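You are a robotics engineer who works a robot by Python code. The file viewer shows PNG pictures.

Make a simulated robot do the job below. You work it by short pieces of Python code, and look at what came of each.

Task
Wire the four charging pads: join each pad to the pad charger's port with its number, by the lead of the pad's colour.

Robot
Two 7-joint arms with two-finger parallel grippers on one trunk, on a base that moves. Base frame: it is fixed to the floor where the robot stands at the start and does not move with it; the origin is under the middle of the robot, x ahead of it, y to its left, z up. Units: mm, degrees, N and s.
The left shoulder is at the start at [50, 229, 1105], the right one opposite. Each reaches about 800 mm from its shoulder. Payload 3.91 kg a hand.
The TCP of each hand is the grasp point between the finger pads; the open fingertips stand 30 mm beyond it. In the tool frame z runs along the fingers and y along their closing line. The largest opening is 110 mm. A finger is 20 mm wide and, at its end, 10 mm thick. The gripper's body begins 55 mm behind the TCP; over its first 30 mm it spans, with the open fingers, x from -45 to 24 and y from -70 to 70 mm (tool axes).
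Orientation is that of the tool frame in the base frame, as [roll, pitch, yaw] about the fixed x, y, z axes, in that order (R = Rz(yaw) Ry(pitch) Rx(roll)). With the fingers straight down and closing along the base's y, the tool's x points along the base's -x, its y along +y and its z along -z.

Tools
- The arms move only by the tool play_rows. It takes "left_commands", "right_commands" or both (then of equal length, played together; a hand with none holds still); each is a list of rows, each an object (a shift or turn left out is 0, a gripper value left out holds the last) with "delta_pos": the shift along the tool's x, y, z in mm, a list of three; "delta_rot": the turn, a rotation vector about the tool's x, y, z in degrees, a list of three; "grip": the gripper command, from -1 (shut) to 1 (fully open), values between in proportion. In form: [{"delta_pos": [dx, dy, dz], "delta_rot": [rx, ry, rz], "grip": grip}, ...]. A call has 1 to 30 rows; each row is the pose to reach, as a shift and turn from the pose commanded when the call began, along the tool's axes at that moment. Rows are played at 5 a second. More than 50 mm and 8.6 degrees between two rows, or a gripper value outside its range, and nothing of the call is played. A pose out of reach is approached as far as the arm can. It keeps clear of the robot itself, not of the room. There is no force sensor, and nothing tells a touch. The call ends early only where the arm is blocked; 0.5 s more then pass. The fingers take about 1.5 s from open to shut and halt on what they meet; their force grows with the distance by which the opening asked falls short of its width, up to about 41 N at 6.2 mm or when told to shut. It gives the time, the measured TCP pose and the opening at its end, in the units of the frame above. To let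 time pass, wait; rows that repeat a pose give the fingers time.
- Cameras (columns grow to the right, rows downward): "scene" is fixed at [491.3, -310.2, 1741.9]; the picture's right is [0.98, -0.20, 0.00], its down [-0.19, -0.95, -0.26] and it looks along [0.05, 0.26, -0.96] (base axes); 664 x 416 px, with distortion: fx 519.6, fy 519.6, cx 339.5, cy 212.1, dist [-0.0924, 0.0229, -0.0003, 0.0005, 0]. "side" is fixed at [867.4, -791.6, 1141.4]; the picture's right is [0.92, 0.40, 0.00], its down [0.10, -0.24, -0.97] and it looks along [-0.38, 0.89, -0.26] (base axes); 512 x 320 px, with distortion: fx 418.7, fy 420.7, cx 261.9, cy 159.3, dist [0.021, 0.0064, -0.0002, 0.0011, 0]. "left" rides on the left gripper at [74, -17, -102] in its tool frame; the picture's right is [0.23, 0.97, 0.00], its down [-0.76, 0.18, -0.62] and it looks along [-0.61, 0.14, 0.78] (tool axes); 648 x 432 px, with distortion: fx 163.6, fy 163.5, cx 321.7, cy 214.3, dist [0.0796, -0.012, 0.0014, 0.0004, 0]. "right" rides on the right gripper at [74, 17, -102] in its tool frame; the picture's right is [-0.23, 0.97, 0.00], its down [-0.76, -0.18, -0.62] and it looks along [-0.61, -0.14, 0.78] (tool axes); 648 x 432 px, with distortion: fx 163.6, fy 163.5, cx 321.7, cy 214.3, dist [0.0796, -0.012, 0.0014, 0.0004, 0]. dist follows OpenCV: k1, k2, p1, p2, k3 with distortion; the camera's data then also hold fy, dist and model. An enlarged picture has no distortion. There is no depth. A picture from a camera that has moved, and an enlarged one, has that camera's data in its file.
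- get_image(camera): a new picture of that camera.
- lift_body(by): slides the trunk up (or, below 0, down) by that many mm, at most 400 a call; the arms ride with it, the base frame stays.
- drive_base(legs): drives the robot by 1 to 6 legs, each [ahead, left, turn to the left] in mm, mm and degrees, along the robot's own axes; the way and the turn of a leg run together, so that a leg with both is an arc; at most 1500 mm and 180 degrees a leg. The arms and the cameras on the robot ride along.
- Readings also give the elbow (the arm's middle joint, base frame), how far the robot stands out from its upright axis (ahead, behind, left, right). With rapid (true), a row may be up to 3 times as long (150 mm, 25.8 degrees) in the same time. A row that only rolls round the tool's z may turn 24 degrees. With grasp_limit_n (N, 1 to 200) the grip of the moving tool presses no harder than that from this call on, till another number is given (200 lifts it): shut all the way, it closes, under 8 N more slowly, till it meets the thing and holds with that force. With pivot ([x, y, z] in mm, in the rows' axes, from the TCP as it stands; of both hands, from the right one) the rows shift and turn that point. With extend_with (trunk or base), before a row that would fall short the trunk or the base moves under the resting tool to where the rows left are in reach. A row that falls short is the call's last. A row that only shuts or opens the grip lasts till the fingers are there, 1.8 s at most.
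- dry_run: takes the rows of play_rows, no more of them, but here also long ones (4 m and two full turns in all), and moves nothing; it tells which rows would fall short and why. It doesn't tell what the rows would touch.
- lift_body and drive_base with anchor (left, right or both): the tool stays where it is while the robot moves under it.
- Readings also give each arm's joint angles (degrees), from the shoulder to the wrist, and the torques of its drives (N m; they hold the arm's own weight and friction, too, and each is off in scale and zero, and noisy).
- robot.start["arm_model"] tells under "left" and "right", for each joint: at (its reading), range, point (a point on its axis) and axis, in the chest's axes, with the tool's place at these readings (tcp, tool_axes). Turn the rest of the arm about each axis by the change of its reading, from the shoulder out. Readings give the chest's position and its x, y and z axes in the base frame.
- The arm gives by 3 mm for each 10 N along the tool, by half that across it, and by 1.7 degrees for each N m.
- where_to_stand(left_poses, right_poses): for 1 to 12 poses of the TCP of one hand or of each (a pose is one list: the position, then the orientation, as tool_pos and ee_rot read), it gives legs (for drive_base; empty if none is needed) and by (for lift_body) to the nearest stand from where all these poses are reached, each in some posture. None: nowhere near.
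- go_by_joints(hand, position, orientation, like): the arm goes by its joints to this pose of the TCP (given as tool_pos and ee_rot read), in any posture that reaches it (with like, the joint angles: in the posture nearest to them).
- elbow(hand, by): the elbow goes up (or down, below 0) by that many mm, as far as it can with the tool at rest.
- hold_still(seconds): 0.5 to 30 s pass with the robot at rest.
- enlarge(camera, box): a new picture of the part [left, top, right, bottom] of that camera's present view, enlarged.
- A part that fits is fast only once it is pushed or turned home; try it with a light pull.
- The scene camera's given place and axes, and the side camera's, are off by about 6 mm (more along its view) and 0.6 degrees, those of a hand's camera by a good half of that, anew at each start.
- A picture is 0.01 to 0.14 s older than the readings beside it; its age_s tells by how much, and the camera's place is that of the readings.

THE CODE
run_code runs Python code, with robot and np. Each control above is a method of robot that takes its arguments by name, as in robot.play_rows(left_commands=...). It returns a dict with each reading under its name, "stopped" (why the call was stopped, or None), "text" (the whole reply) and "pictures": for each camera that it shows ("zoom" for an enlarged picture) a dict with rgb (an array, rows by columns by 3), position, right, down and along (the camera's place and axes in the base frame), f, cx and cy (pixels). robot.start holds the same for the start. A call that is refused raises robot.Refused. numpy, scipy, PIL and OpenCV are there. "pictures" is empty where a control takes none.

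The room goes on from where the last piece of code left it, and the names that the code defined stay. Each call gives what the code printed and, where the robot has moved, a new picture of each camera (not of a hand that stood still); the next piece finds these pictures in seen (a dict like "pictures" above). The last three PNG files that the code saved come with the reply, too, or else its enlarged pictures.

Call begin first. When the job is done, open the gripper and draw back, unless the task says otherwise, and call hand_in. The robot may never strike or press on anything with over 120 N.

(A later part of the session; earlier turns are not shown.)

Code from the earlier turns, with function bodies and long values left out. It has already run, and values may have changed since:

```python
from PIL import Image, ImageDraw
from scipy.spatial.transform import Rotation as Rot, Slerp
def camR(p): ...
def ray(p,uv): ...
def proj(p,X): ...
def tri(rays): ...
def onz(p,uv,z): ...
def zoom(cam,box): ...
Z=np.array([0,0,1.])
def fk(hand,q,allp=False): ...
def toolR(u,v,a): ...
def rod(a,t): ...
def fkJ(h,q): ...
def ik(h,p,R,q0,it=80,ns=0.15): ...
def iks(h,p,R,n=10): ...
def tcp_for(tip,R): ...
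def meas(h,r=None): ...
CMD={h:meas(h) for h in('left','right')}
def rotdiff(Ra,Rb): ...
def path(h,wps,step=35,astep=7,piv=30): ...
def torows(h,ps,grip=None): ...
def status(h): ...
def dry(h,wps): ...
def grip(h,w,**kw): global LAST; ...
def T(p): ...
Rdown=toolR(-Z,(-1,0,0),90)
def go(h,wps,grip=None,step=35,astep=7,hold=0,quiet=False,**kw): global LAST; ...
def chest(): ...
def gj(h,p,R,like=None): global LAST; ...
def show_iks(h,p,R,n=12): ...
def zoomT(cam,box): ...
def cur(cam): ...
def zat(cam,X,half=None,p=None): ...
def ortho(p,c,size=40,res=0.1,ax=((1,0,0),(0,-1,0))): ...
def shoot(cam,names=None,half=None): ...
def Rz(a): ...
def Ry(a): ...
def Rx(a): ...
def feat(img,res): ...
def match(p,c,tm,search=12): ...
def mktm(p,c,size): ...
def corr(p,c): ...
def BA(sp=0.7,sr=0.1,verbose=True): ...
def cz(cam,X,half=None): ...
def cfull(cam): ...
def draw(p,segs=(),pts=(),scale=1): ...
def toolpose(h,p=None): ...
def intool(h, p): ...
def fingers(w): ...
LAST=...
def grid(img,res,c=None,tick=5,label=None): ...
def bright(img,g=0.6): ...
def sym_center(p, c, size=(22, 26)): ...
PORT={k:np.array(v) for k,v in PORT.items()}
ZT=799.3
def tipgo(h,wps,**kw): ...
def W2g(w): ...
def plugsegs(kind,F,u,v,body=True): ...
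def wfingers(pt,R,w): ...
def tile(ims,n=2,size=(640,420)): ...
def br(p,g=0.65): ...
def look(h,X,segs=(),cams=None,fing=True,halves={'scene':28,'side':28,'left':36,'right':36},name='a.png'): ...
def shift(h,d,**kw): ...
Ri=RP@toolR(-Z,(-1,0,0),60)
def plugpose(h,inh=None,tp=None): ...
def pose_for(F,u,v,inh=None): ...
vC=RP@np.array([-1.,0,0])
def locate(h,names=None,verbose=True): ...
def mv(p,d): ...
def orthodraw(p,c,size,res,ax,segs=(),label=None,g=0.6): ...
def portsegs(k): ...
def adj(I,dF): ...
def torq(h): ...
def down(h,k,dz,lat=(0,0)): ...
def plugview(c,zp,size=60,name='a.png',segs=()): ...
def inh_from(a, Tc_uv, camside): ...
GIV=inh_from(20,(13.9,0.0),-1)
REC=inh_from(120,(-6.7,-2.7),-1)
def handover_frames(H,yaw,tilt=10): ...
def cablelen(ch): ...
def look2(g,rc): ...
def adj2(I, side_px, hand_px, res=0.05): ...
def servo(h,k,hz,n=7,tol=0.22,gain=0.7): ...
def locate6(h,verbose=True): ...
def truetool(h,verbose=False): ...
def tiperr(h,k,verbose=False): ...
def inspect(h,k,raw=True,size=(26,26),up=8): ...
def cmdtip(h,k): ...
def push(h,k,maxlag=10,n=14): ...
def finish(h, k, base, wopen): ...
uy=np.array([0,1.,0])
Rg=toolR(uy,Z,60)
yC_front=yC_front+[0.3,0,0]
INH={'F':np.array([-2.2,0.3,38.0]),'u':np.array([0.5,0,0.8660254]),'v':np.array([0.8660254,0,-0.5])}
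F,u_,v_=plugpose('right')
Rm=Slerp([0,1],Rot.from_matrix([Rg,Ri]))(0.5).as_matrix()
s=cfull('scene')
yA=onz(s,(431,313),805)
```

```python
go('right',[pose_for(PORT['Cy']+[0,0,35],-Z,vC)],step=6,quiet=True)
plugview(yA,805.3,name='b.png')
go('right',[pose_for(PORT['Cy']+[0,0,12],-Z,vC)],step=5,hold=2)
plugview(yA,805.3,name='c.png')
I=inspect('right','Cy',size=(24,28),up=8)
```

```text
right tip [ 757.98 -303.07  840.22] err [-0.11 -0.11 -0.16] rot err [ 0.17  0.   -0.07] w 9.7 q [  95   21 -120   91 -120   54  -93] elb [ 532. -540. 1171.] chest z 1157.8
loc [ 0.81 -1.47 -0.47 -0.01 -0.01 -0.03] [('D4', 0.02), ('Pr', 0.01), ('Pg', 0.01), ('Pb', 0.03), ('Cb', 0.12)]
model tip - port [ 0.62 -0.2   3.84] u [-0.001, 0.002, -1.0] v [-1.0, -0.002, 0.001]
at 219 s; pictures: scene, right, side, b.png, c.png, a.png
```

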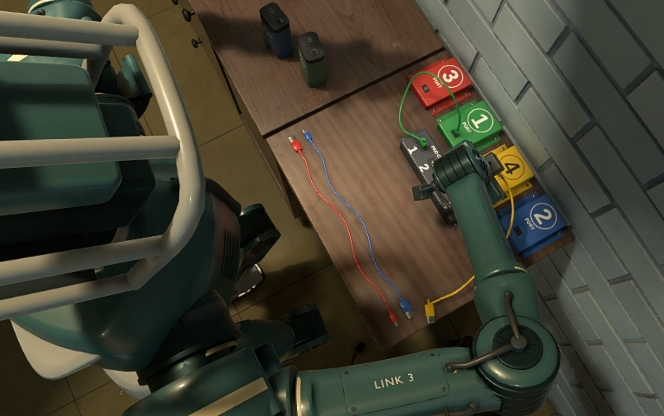

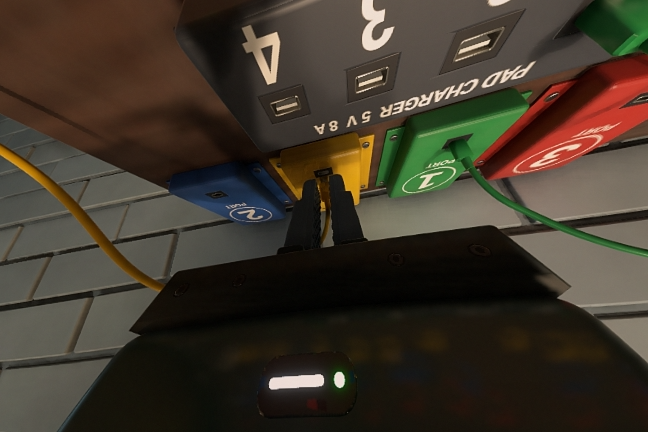

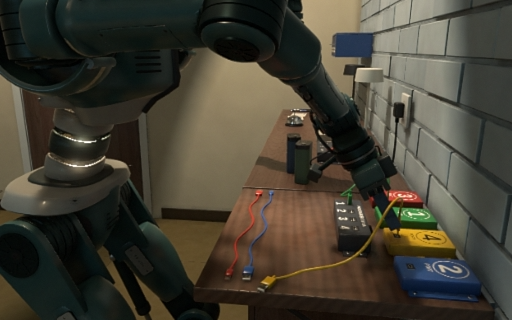

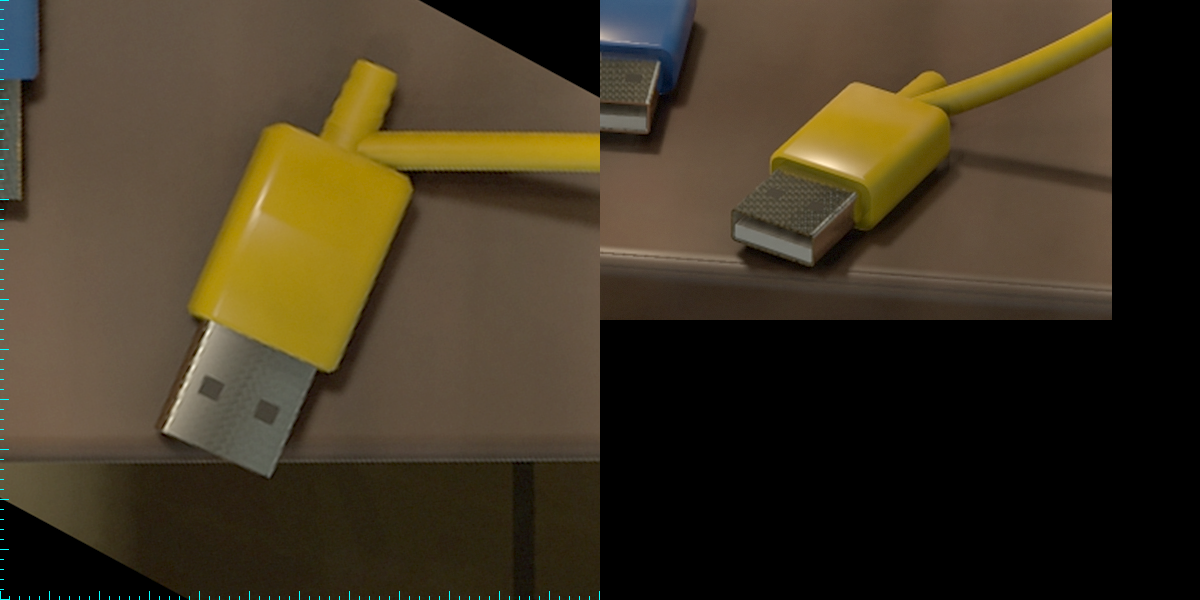

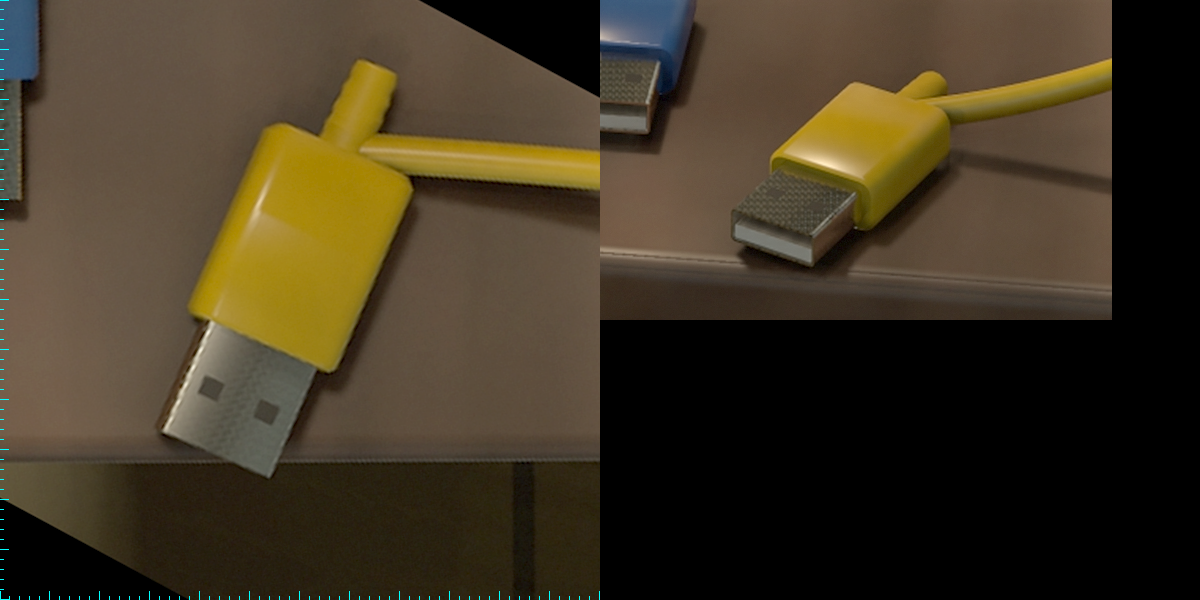

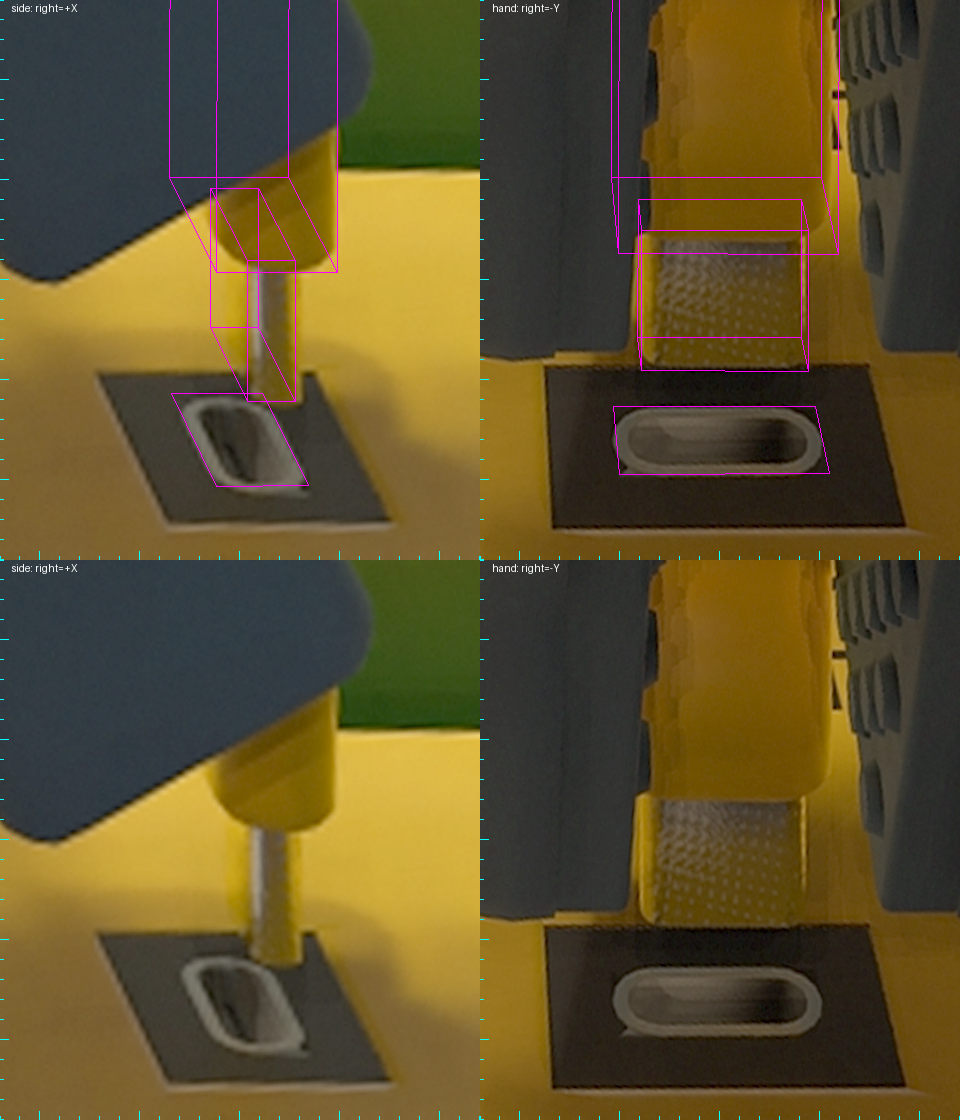

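```python
adj2(I,(6,3),(-1,-4))
def descend(h,k,hs=(2.8,2.0,1.2,0.3,-0.8),gain=0.7):
    e=tiperr(h,k);print(e,torq(h))
    for hz in hs:
        e=down(h,k,float(np.clip(e[2]-hz,0.3,2.0)),-gain*e[:2])
    return e
e=descend('right','Cy')
I=inspect('right','Cy',raw=False)
```

```text
dF [ 0.34 -0.   -0.09] resid [ 0.04 -0.06  0.02  0.06]
[ 0.96 -0.2   3.75] [15.21  0.41  5.46 -0.78 -0.18  0.02  0.01]
tip [0.13 0.14 2.73] cmd tip [-0.33  0.14  3.96] diff [ 0.46 -0.   -1.24] rot [ 0.14  0.04 -0.18] tq [14.6  -0.44  5.4  -0.84 -0.19 -0.02  0.01] w 9.7
tip [ 0.95 -0.16  2.67] cmd tip [-0.42  0.04  3.24] diff [ 1.37 -0.2  -0.56] rot [ 0.19 -0.01 -0.14] tq [14.34  0.31  5.42 -0.86 -0.26  0.01  0.02] w 9.7
tip [-0.01  0.3   1.58] cmd tip [-1.09  0.15  1.76] diff [ 1.08  0.15 -0.18] rot [ 0.08  0.05 -0.19] tq [14.76 -0.46  5.33 -0.91 -0.21 -0.02  0.04] w 9.7
tip [-0.06 -0.27  0.45] cmd tip [-1.08 -0.06  0.48] diff [ 1.03 -0.21 -0.03] rot [ 0.15 -0.09 -0.14] tq [13.65  0.46  4.94 -0.39 -0.03  0.12  0.05] w 9.7
tip [-0.06 -0.14 -0.29] cmd tip [-1.04  0.13 -0.77] diff [ 0.98 -0.27  0.47] rot [ 0.14 -0.25 -0.26] tq [12.55 -0.98  4.59  0.38  0.36 -0.13  0.06] w 9.7
loc [ 0.49 -0.33  1.26 -0.02  0.04 -0.07] [('D4', 0.02), ('Pr', 0.01), ('Pg', 0.01), ('Pb', 0.05), ('Cb', 0.17)]
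model tip - port [-0.07 -0.14 -0.3 ] u [0.005, 0.001, -1.0] v [-1.0, -0.001, -0.005]
at 223 s; pictures: scene, right, side, a.png
```

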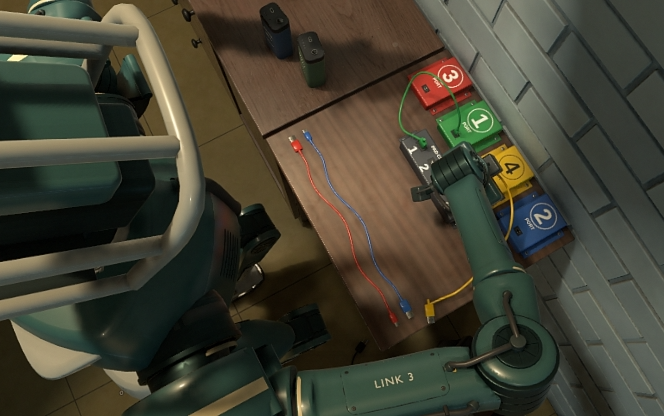

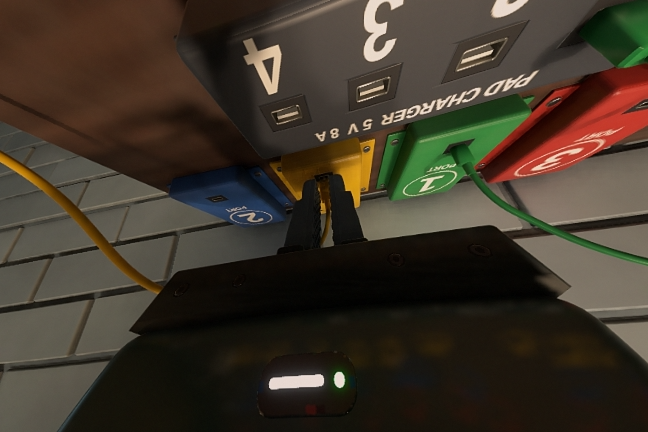

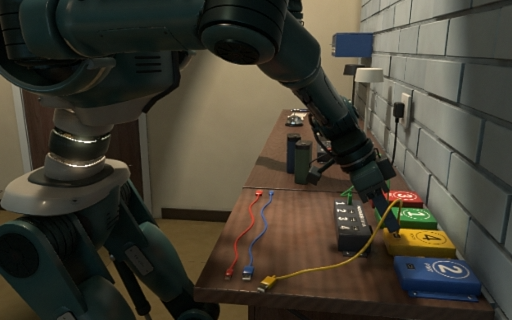

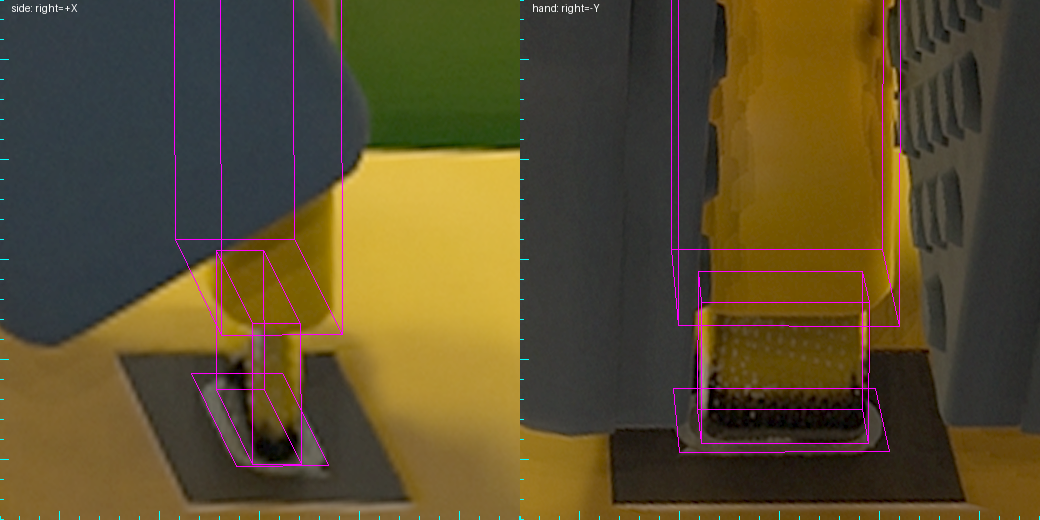

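```python
e=push('right','Cy',8.2)
I=inspect('right','Cy',raw=True)
```

```text
tip [-0.09  0.17 -1.12] cmd tip [-0.99  0.13 -2.77] diff [0.9  0.04 1.65] rot [ 0.21 -0.23 -0.08] tq [12.01  0.11  3.89  0.16  0.43  0.09  0.05] w 9.7
tip [-0.05  0.34 -1.88] cmd tip [-0.94  0.13 -4.77] diff [0.9  0.21 2.89] rot [ 0.06 -0.29 -0.15] tq [11.05 -0.81  3.46 -0.02  0.45 -0.31  0.03] w 9.7
tip [-0.03  0.38 -2.64] cmd tip [-0.89  0.13 -6.77] diff [0.87 0.25 4.13] rot [ 0.23 -0.58 -0.11] tq [ 9.79 -0.6   2.78 -0.1   0.61 -0.07  0.04] w 9.7
tip [-0.01  0.42 -3.17] cmd tip [-0.84  0.13 -8.77] diff [0.83 0.29 5.6 ] rot [ 0.32 -0.7  -0.15] tq [ 9.25 -0.6   2.37  0.08  0.71 -0.13  0.04] w 9.7
tip [-0.02  0.51 -4.02] cmd tip [ -0.79   0.13 -10.77] diff [0.78 0.39 6.74] rot [ 0.21 -0.79 -0.19] tq [ 8.03 -0.69  1.71  0.22  0.93 -0.27  0.03] w 9.7
tip [ 0.04  0.56 -7.38] cmd tip [ -0.74   0.13 -12.77] diff [0.78 0.43 5.39] rot [ 0.25 -0.8  -0.12] tq [ 8.67 -0.64  2.08  0.34  0.83 -0.17  0.05] w 9.7
tip [ 0.02  0.59 -7.49] cmd tip [ -0.69   0.13 -14.77] diff [0.71 0.46 7.28] rot [ 0.29 -0.94 -0.33] tq [ 6.74 -0.9   1.04  0.5   1.08 -0.33  0.06] w 9.7
tip [ 0.1   0.59 -7.58] cmd tip [ -0.64   0.13 -16.77] diff [0.74 0.46 9.19] rot [ 0.16 -1.06 -0.22] tq [ 5.32 -1.06  0.25  0.51  1.29 -0.52  0.04] w 9.7
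loc [-0.58  0.18 -0.91 -0.07  0.04  0.02] [('D3', 0.02), ('D4', 0.05), ('Pr', 0.02), ('Pg', 0.02), ('Pb', 0.05), ('Cb', 0.18)]
model tip - port [ 0.12  0.58 -7.59] u [0.02, 0.003, -1.0] v [-1.0, -0.001, -0.02]
at 232 s; pictures: scene, right, side, a.png
```

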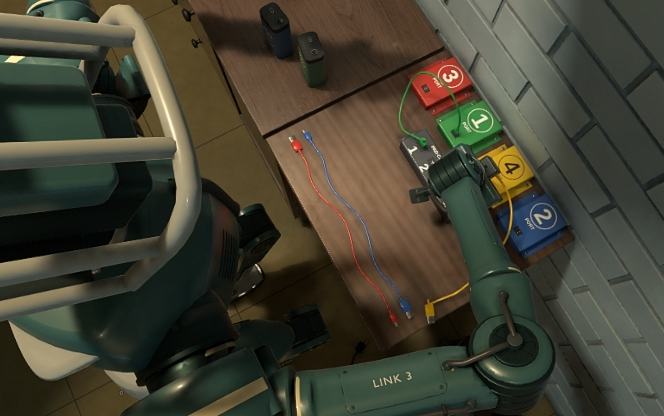

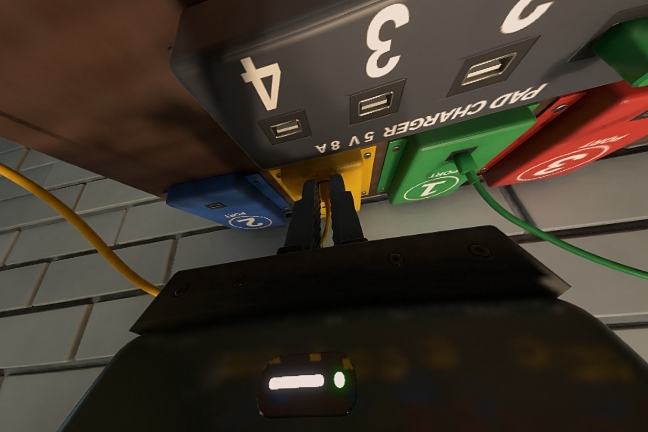

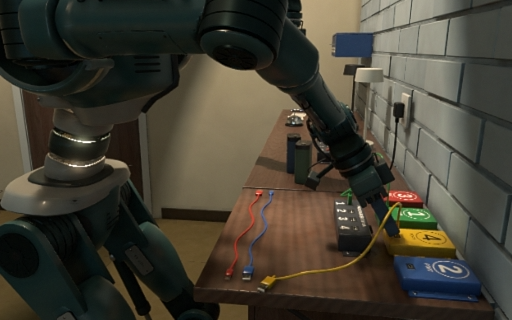

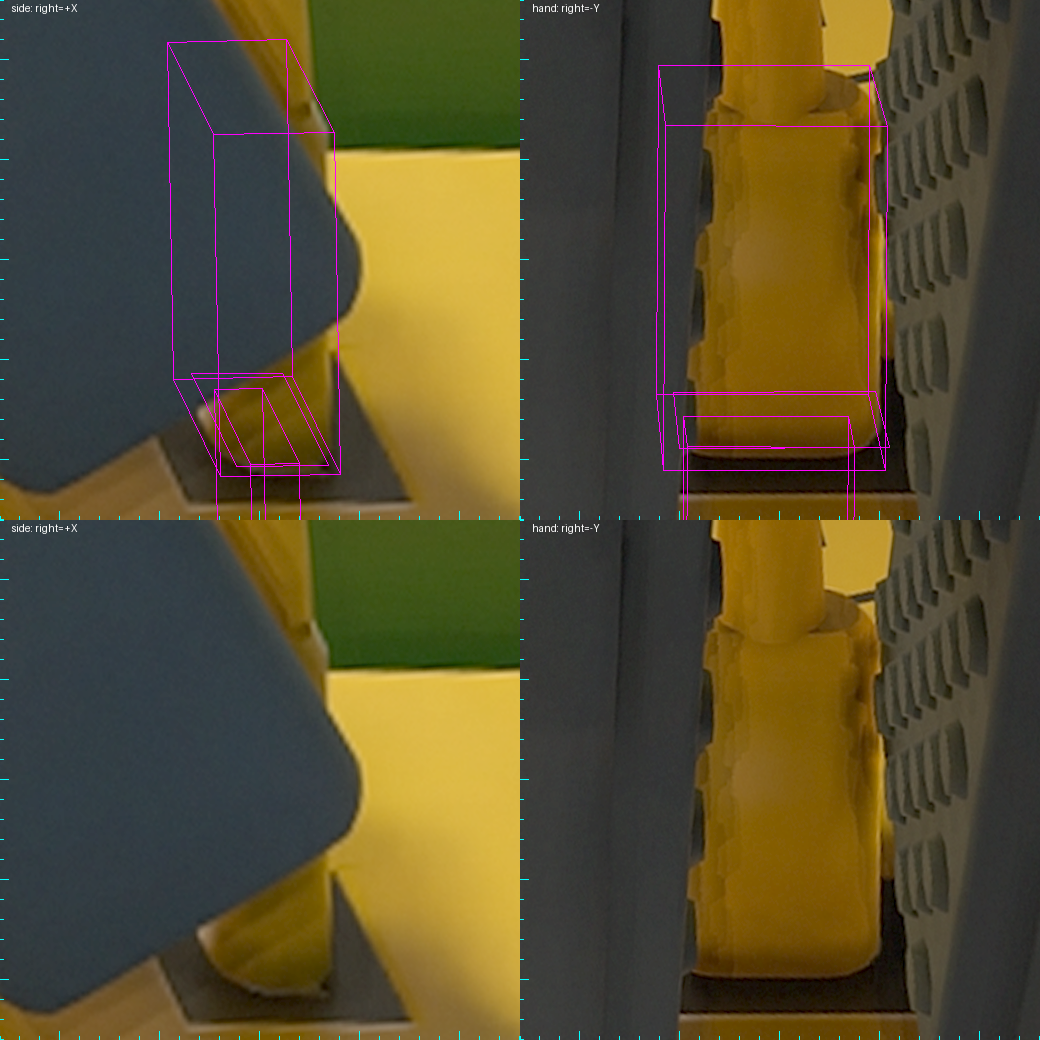

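```python
finish('right','Cy',-0.7,26)
shift('right',(-22,0,25),step=8,quiet=True)
shift('right',(-60,0,90),step=20,quiet=True)
go('right',[((560,-330,1060),Rdown),((540,-600,1080),Rdown)])
tile([br(cz('side',PORT['Cy']+[0,0,10],25))['rgb'],br(cz('scene',(700,-380,850),100))['rgb']]).save('a.png')
```

```text
tip [-0.05  0.59 -7.57] cmd tip [-0.94  0.13 -6.89] diff [ 0.89  0.46 -0.68] rot [ 0.29 -0.33 -0.07] tq [12.   -0.03  3.87 -0.09  0.37  0.09  0.02] w 9.7
tip [-0.    0.53 -7.56] cmd tip [-0.94  0.13 -3.89] diff [ 0.94  0.4  -3.67] rot [ 0.11 -0.04  0.07] tq [14.88  0.09  5.36 -0.38  0.06  0.43  0.  ] w 9.7
tip [-0.02  0.54 -7.48] cmd tip [ -0.64   0.13 -12.39] diff [0.63 0.41 4.91] rot [-0.02 -0.76  0.  ] tq [ 8.86 -0.49  2.    0.28  0.85 -0.12  0.03] w 9.7
tip [-0.09  0.53 -7.47] cmd tip [-0.94  0.13 -7.09] diff [ 0.85  0.4  -0.38] rot [ 0.   -0.21  0.2 ] tq [12.33  0.85  3.82 -0.21  0.38  0.35  0.02] w 9.7
right width 25.7 None
right tip [ 541.06 -599.69 1049.6 ] err [ 1.16  0.31 -0.4 ] rot err [ 0.   0.2 -0. ] w 25.7 q [ 124   81 -105  115  -77  105 -145] elb [ 295. -751. 1193.] chest z 1158.1
at 246 s; pictures: scene, right, side, a.png
```

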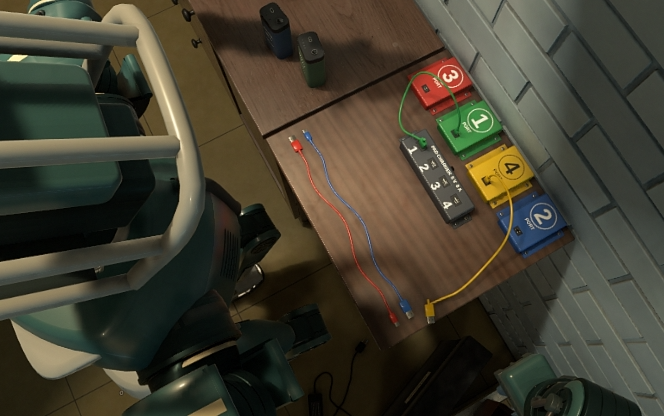

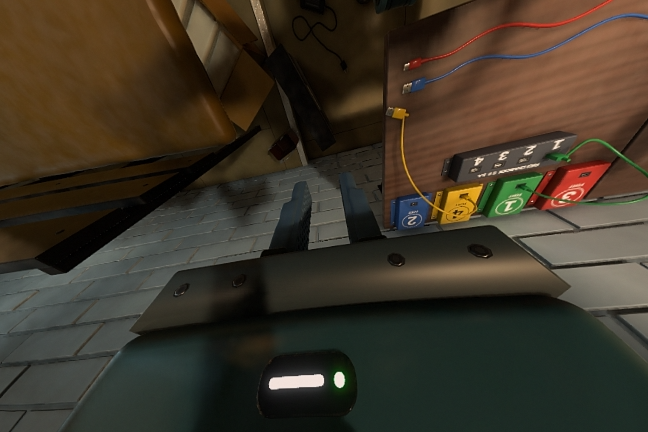

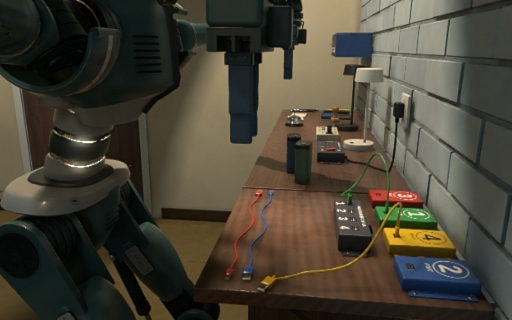

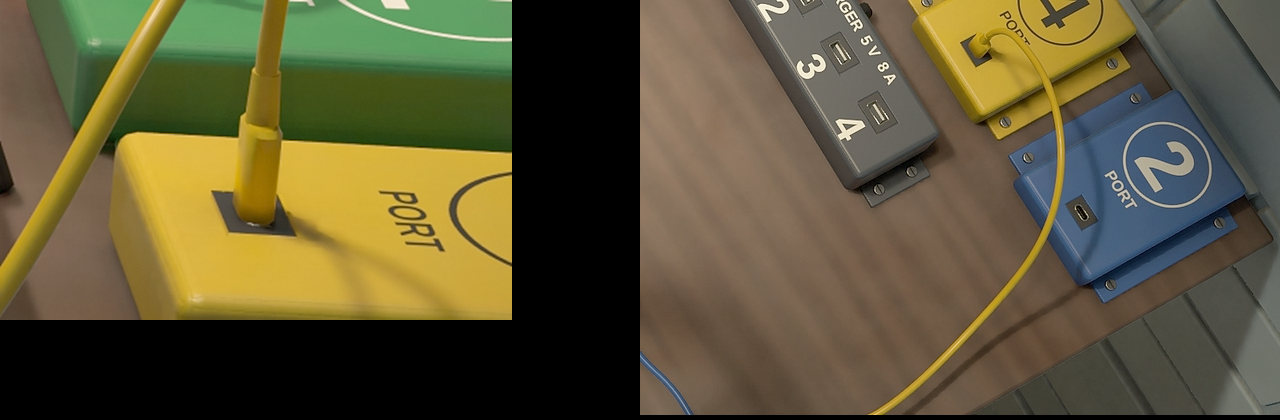

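```python
uA=np.array([-0.391,-0.920,0]);uA/=np.linalg.norm(uA);FA=np.array([549.5,-466.4,ZT+3.8])
plugview(yA,805.3,name='b.png',segs=plugsegs('A',FA,uA,Z))
pG,RG=pose_for(FA,uA,Z,GIV)
q,e,m,ps=ik('right',pG-chest(),RG,[95,50,-110,100,-80,80,-20]);print(q,e,m,ps[3]+chest())
go('right',[((560,-470,1020),Rz(-50)@Rdown),(pG+[0,0,130],RG),(pG+[0,0,40],RG)],grip=W2g(26))
go('right',[(pG+[0,0,10],RG)],step=10,hold=2)
Zs=look('right',FA,plugsegs('A',FA,uA,Z))
```

```text
[  80.85   47.96 -107.72  112.87 -105.37   90.18    1.61] 3.840221054335889e-13 24.823262722049733 [ 453.68 -664.09 1116.73]
right tip [ 543.49 -479.5   840.77] err [-0.56 -0.41 -2.29] rot err [ 0.22  0.01 -0.01] w 25.7 q [ 102   44 -126  116  -93   81    3] elb [ 466. -652. 1195.] chest z 1155.6
right tip [ 542.88 -480.52  813.26] err [-1.19 -1.48  0.21] rot err [ 0.31 -0.03 -0.01] w 25.7 q [  98   43 -127  114  -96   78    4] elb [ 474. -647. 1175.] chest z 1155.8
tip by camera pose [ 543.99 -479.99  812.59]
at 253 s; pictures: scene, right, side, b.png, a.png
```

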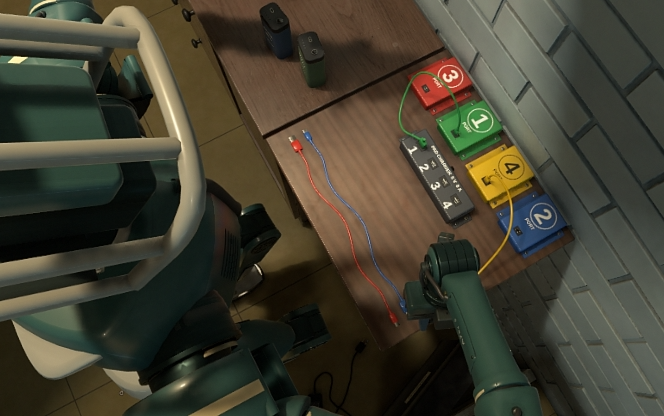

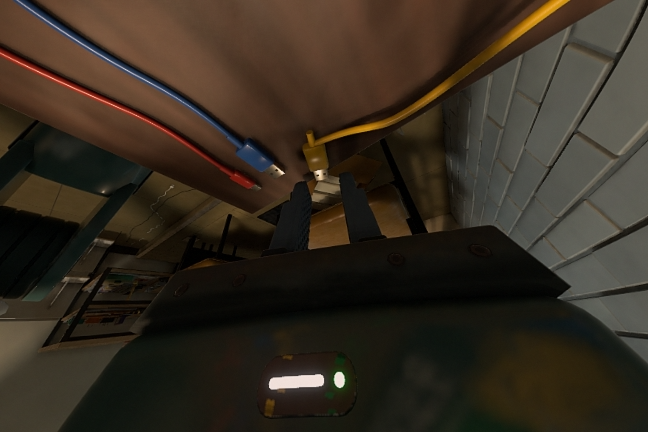

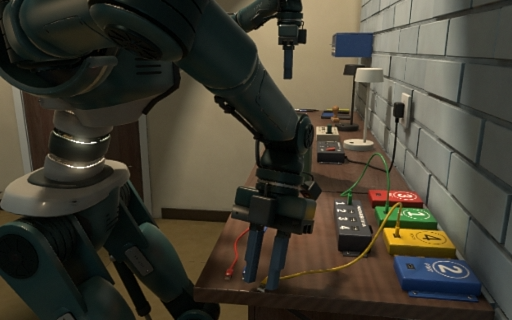

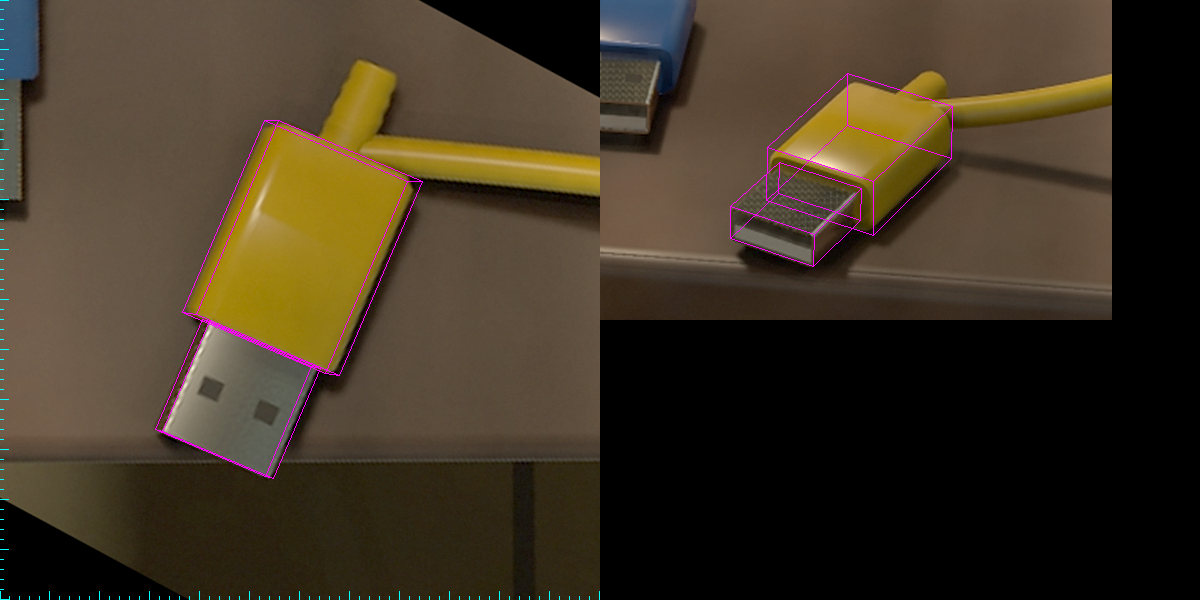

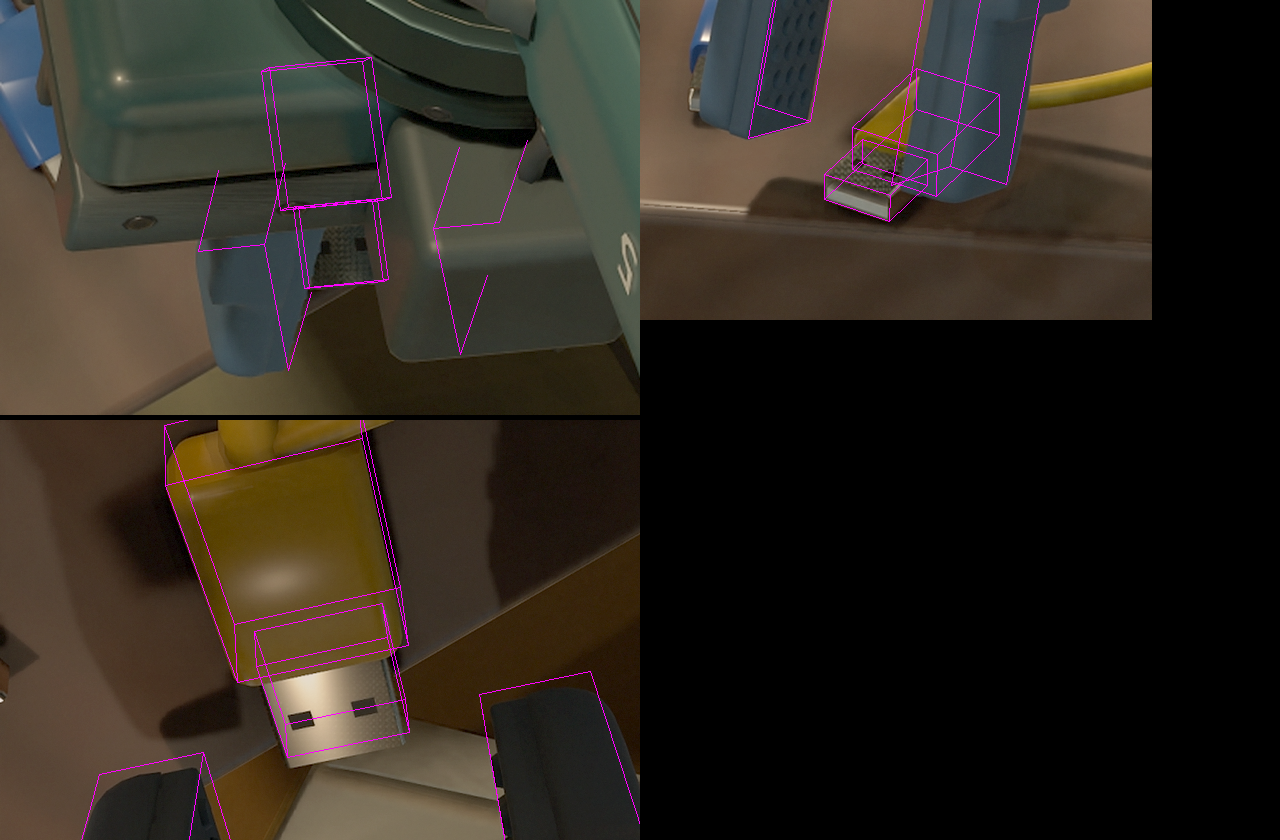

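```python
shift('right',(0.1,0.6,-9.7),step=4,hold=2)
grip('right',17);grip('right',0)
shift('right',(0,5,25),step=8,hold=1)
F,u_,v_=plugpose('right',GIV)
Zs=look('right',F,plugsegs('A',F,u_,v_),cams=('side','right'))
H=np.array([548,-80,930.]);uH,vH=handover_frames(H,180+25)
print(uH,vH,'dist',np.linalg.norm(H-21*uH-(PORT['Cy']+[0,0,17])))
pR,RR=pose_for(H,uH,vH,REC);pL,RL=pose_for(H,uH,vH,GIV);pre=pR-130*RR[:,2]
for h,p,R,q0 in(('right',pL,RL,[68,10,-90,80,-64,40,-54]),('left',pR,RR,[54,80,-71,115,112,-52,-60]),('left',pre,RR,[54,80,-71,115,112,-52,-60])):
    q,e,m,ps=ik(h,p-chest(),R,q0);print(h,q,e,m,ps[3]+chest(),ps[5]+chest())
```

```text
right tip [ 545.18 -478.91  804.29] err [ 0.99 -0.36  0.91] rot err [ 0.09 -0.04  0.03] w 25.9 q [  94   43 -124  113  -99   80    4] elb [ 474. -651. 1166.] chest z 1161.3
right width 16.7 None
right width 11.2 None
right tip [ 543.88 -474.51  828.07] err [-0.33 -1.   -0.29] rot err [ 0.18 -0.08  0.03] w 11.5 q [  96   44 -122  115  -97   82    4] elb [ 470. -649. 1177.] chest z 1161.3
tip by camera pose [ 543.48 -474.87  827.35]
[ 0.07 -0.16 -0.98] [ 0.42 -0.89  0.17] dist 333.4690221183381
right [ 62.82  18.91 -79.23  90.48 -65.06  54.06 -63.03] 2.919040067813966e-13 41.9144662069422 [ 504.15 -528.13 1027.63] [ 629.53 -254.87 1026.3 ]
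left [ 54.68  74.04 -65.53 137.2   79.89 -50.25  -5.07] 3.90961531717174e-13 6.802080838286457 [ 324.58  304.77 1108.72] [ 486.67   51.59 1104.7 ]
left [ 67.99  96.4  -58.29 139.65 114.73 -57.38 -24.77] 6.748736832248667e-13 4.354369078168617 [ 223.51  321.68 1177.7 ] [ 451.36  127.34 1204.28]
at 256 s; pictures: scene, right, side, a.png
```

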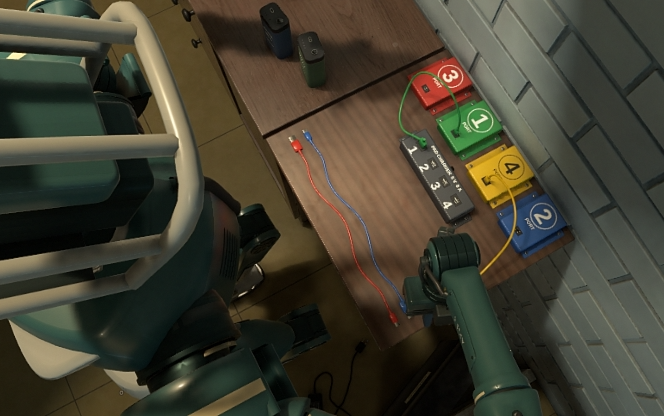

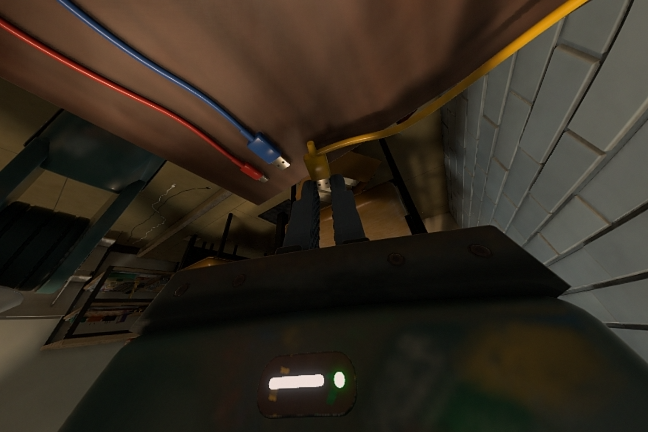

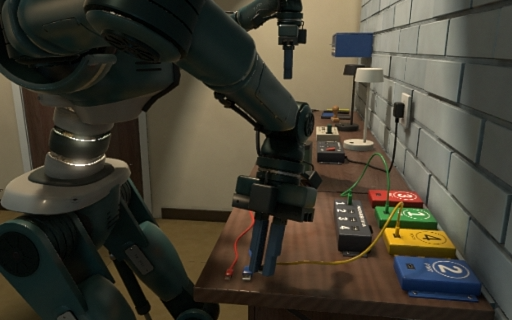

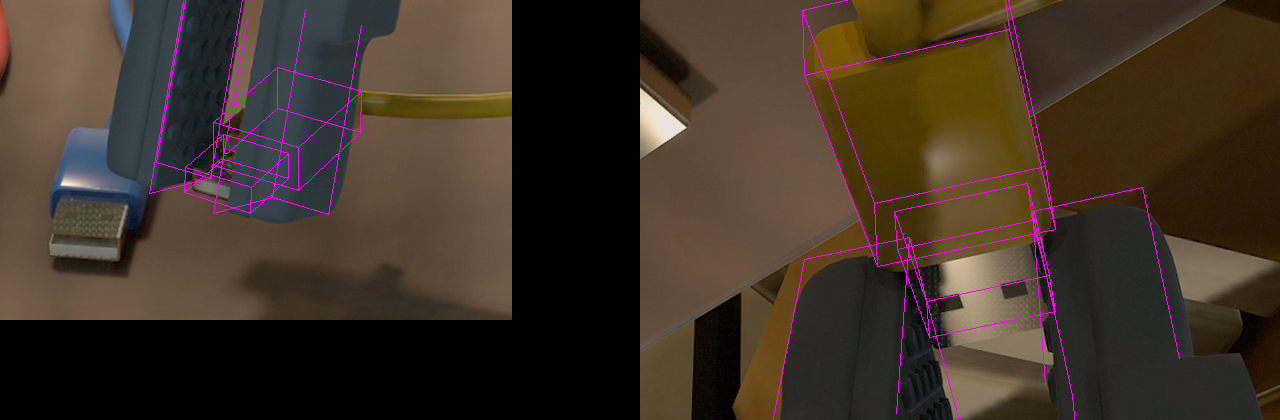

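```python
H=np.array([560,-69,925.]);uH,vH=handover_frames(H,180+12)
pR,RR=pose_for(H,uH,vH,REC);pL,RL=pose_for(H,uH,vH,GIV);pre=pR-130*RR[:,2]+[20,20,0]
for h,p,R,q0 in(('right',pL,RL,[68,10,-90,80,-64,40,-54]),('left',pR,RR,[54,80,-71,115,112,-52,-60]),('left',pre,RR,[54,80,-71,115,112,-52,-60])):
    q,e,m,ps=ik(h,p-chest(),R,q0);print(h,q,e,m,ps[3]+chest(),ps[5]+chest())
print(pre)
gj('left',pre,RR,q);grip('left',34)
p0,R0=CMD['right']
u1,v1=handover_frames(H,180,50)
go('right',[(p0+[-10,20,50],R0),pose_for((500,-300,915),u1,v1,GIV),pose_for((510,-160,925),uH,vH,GIV)],step=20,astep=5)
```

```text
right [ 62.73  21.45 -82.37  97.25 -76.56  40.41 -46.41] 3.8000886429074986e-13 44.45031964849939 [ 500.04 -541.15 1028.04] [ 600.12 -257.72 1021.31]
left [ 53.77  71.74 -62.71 127.37  96.42 -54.93 -31.19] 4.681390882673935e-13 16.626300778405906 [ 333.33  300.55 1101.38] [ 529.85   73.03 1099.69]
left [ 63.08  86.43 -54.58 119.84 121.71 -70.05 -47.99] 3.1570703805073556e-13 24.156220371966427 [ 272.94  320.1  1155.56] [ 532.48  174.77 1199.27]
[ 557.82   55.34 1053.7 ]
None
left tip [ 562.53   36.77 1031.15] err [0.69 0.33 0.4 ] rot err [-0.1  -0.02 -0.  ] w 24.3 q [ 70  86 -61 120 122 -70 -48] elb [ 274.  317. 1154.] chest z 1156.5
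left width 34.5 None
right tip [ 510.98 -163.8   909.89] err [ 0.29 -1.53 -1.51] rot err [ 0.23 -0.1  -0.36] w 11.5 q [ 70  41 -94 116 -68  31 -51] elb [ 465. -633. 1069.] chest z 1155.1
at 266 s; pictures: scene, right, left, side
```

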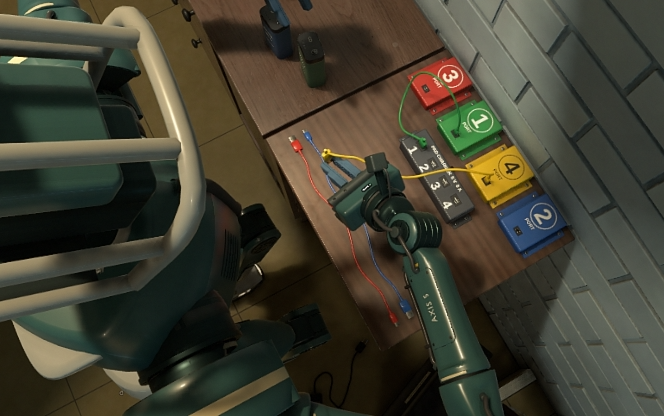

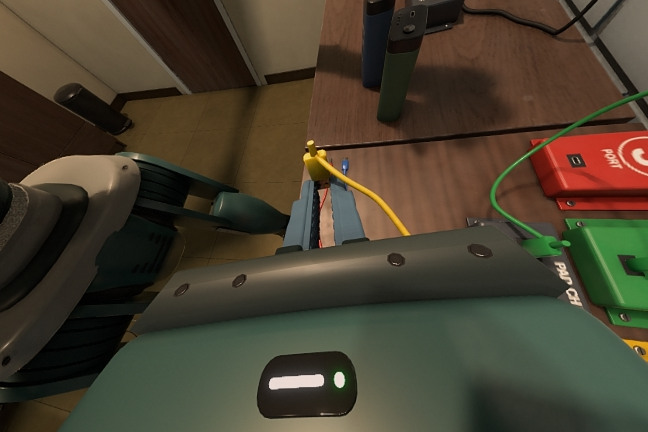

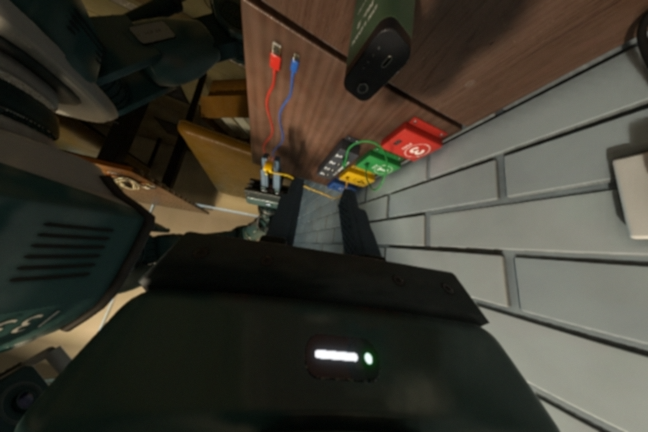

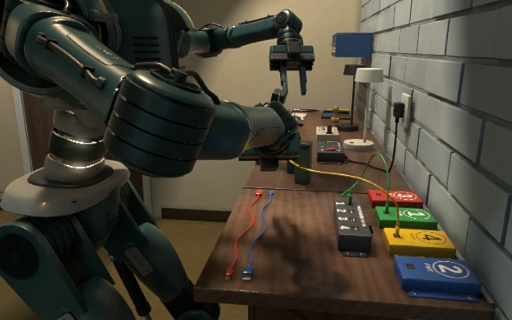

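```python
H=np.array([555,-88,925.]);pL,RL=pose_for(H,uH,vH,GIV)
go('right',[(pL,RL)],step=15,hold=1)
F,u_,v_=plugpose('right',GIV)
pR,RR=pose_for(F,u_,v_,REC)
go('left',[(pR-60*RR[:,2],RR)],step=20,quiet=True)
go('left',[(pR-15*RR[:,2],RR)],step=8,hold=2)
Zs=look2('right','left')
```

```text
right tip [555.45 -91.71 911.65] err [-0.19 -1.4   0.29] rot err [ 0.12 -0.08 -0.27] w 11.5 q [ 71  26 -92 101 -67  33 -50] elb [ 509. -564. 1060.] chest z 1155.1
left tip [552.41 -76.68 943.15] err [-0.22 -0.94  0.56] rot err [-0.19 -0.02 -0.21] w 34.5 q [ 62  72 -68 130  97 -55 -28] elb [ 341.  298. 1109.] chest z 1155.1
receiver offset in its tool axes [ -1.37   3.29 -12.32] rot [-0.15 -0.08 -0.2 ]
at 272 s; pictures: scene, right, left, side, a.png
```

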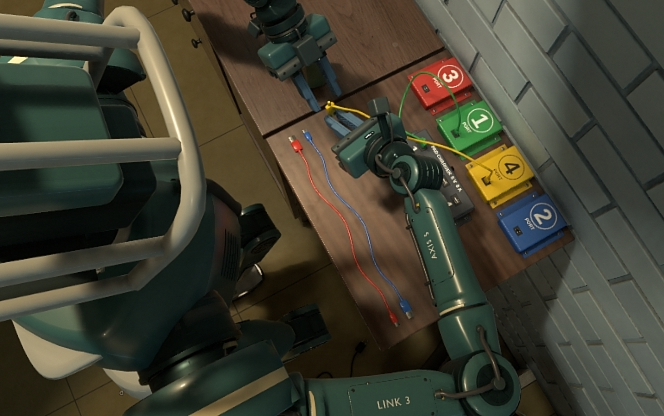

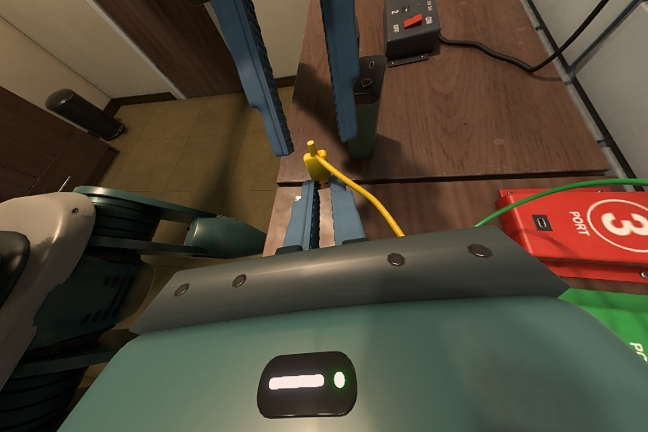

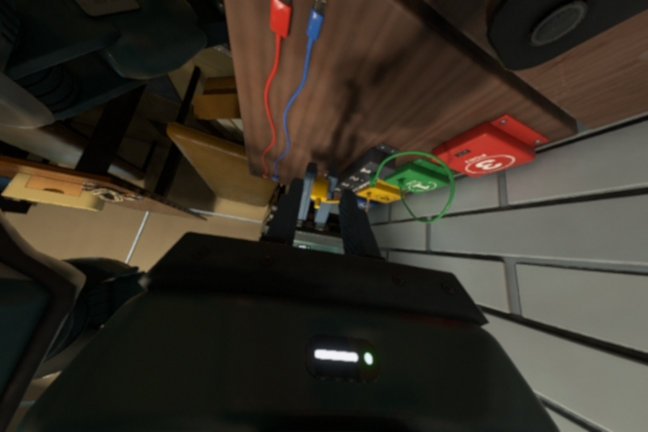

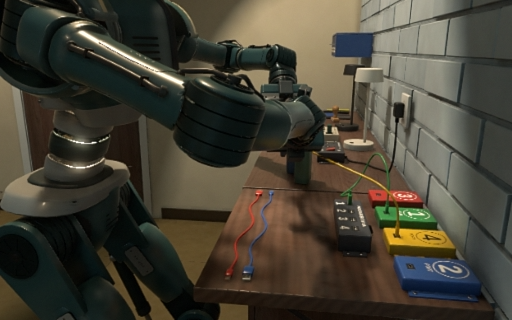

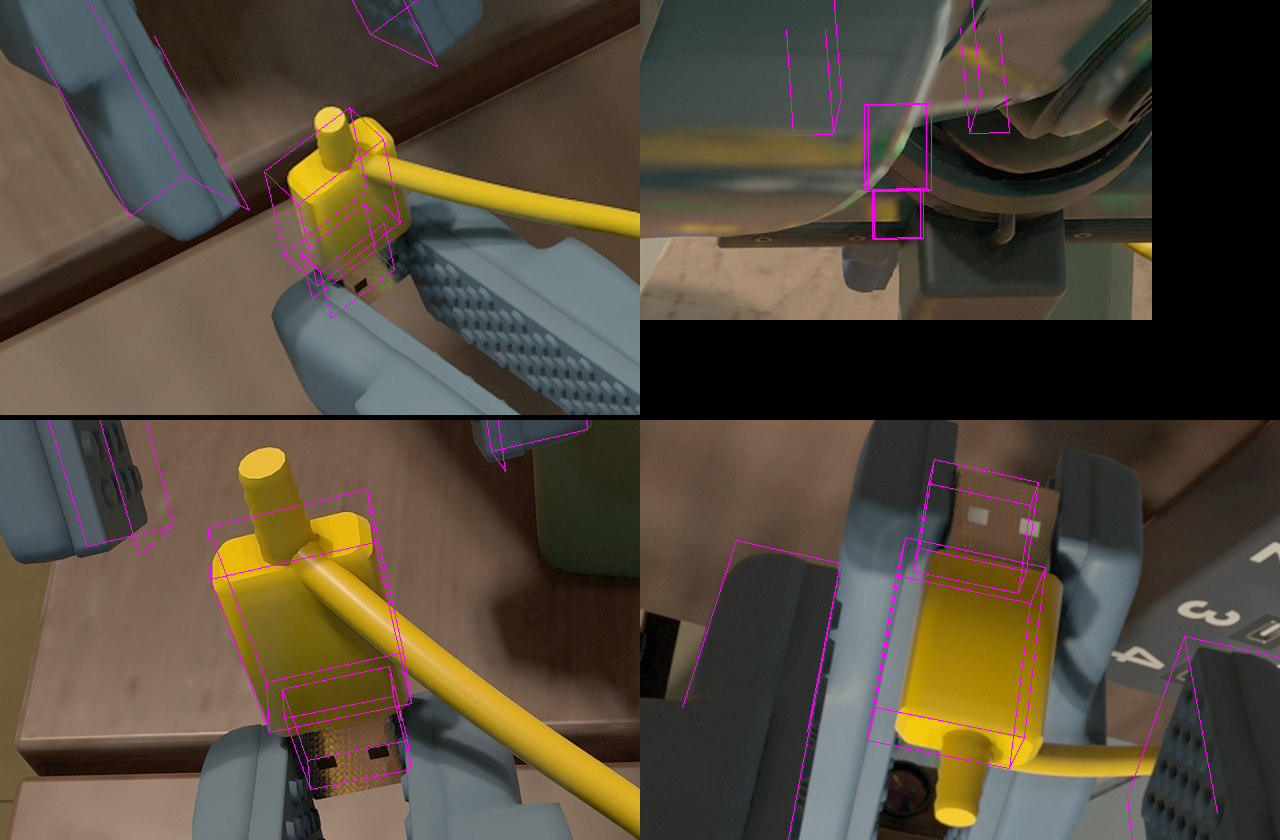

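```python
def hz(h,Xt_,half):
    c=intool(h,cur(h));uv=proj(c,Xt_);hh=half*432/648
    return intool(h,zoomT(h,[round(uv[0]-half),round(uv[1]-hh),round(uv[0]+half),round(uv[1]+hh)]))
def look3(g,rc,rem):
    Fr=REC['F']+[0,0,rem]
    zr=hz(rc,Fr-6*REC['u'],36);a=draw(br(zr),plugsegs('A',Fr,REC['u'],REC['v'])+fingers(LAST[rc+'_width']))
    pW,RW=pose_for(GIV['F'],GIV['u'],GIV['v'],REC);pW=pW-rem*RW[:,2]
    zg=hz(g,GIV['F']-16*GIV['u']-8*GIV['v'],54);b=draw(br(zg),plugsegs('A',GIV['F'],GIV['u'],GIV['v'])+wfingers(pW,RW,LAST[rc+'_width']))
    tile([a,b],2,(648,436)).save('a.png');return zr,zg,pW,RW
zr,zg,pW,RW=look3('right','left',15)
```

```text
at 272 s; pictures: a.png
```

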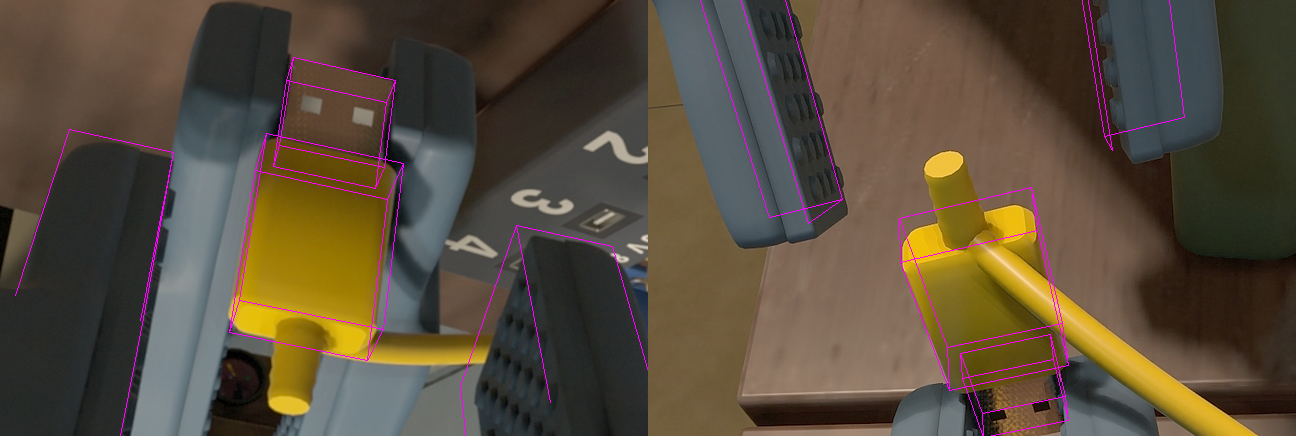

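```python
shift('left',RR@np.array([0.9,-0.5,12.8]),step=5,hold=2)
grip('left',21)
look3('right','left',0);Image.open('a.png').save('b.png')
grip('left',0)
_=look3('right','left',0)
```

```text
left tip [554.25 -83.35 931.82] err [ 0.58 -0.19 -0.34] rot err [-0.11  0.07 -0.17] w 34.5 q [ 61  70 -69 129  95 -54 -27] elb [ 345.  297. 1099.] chest z 1155.1
left width 21.2 None
left width 14.6 None
at 274 s; pictures: scene, left, side, b.png, a.png
```

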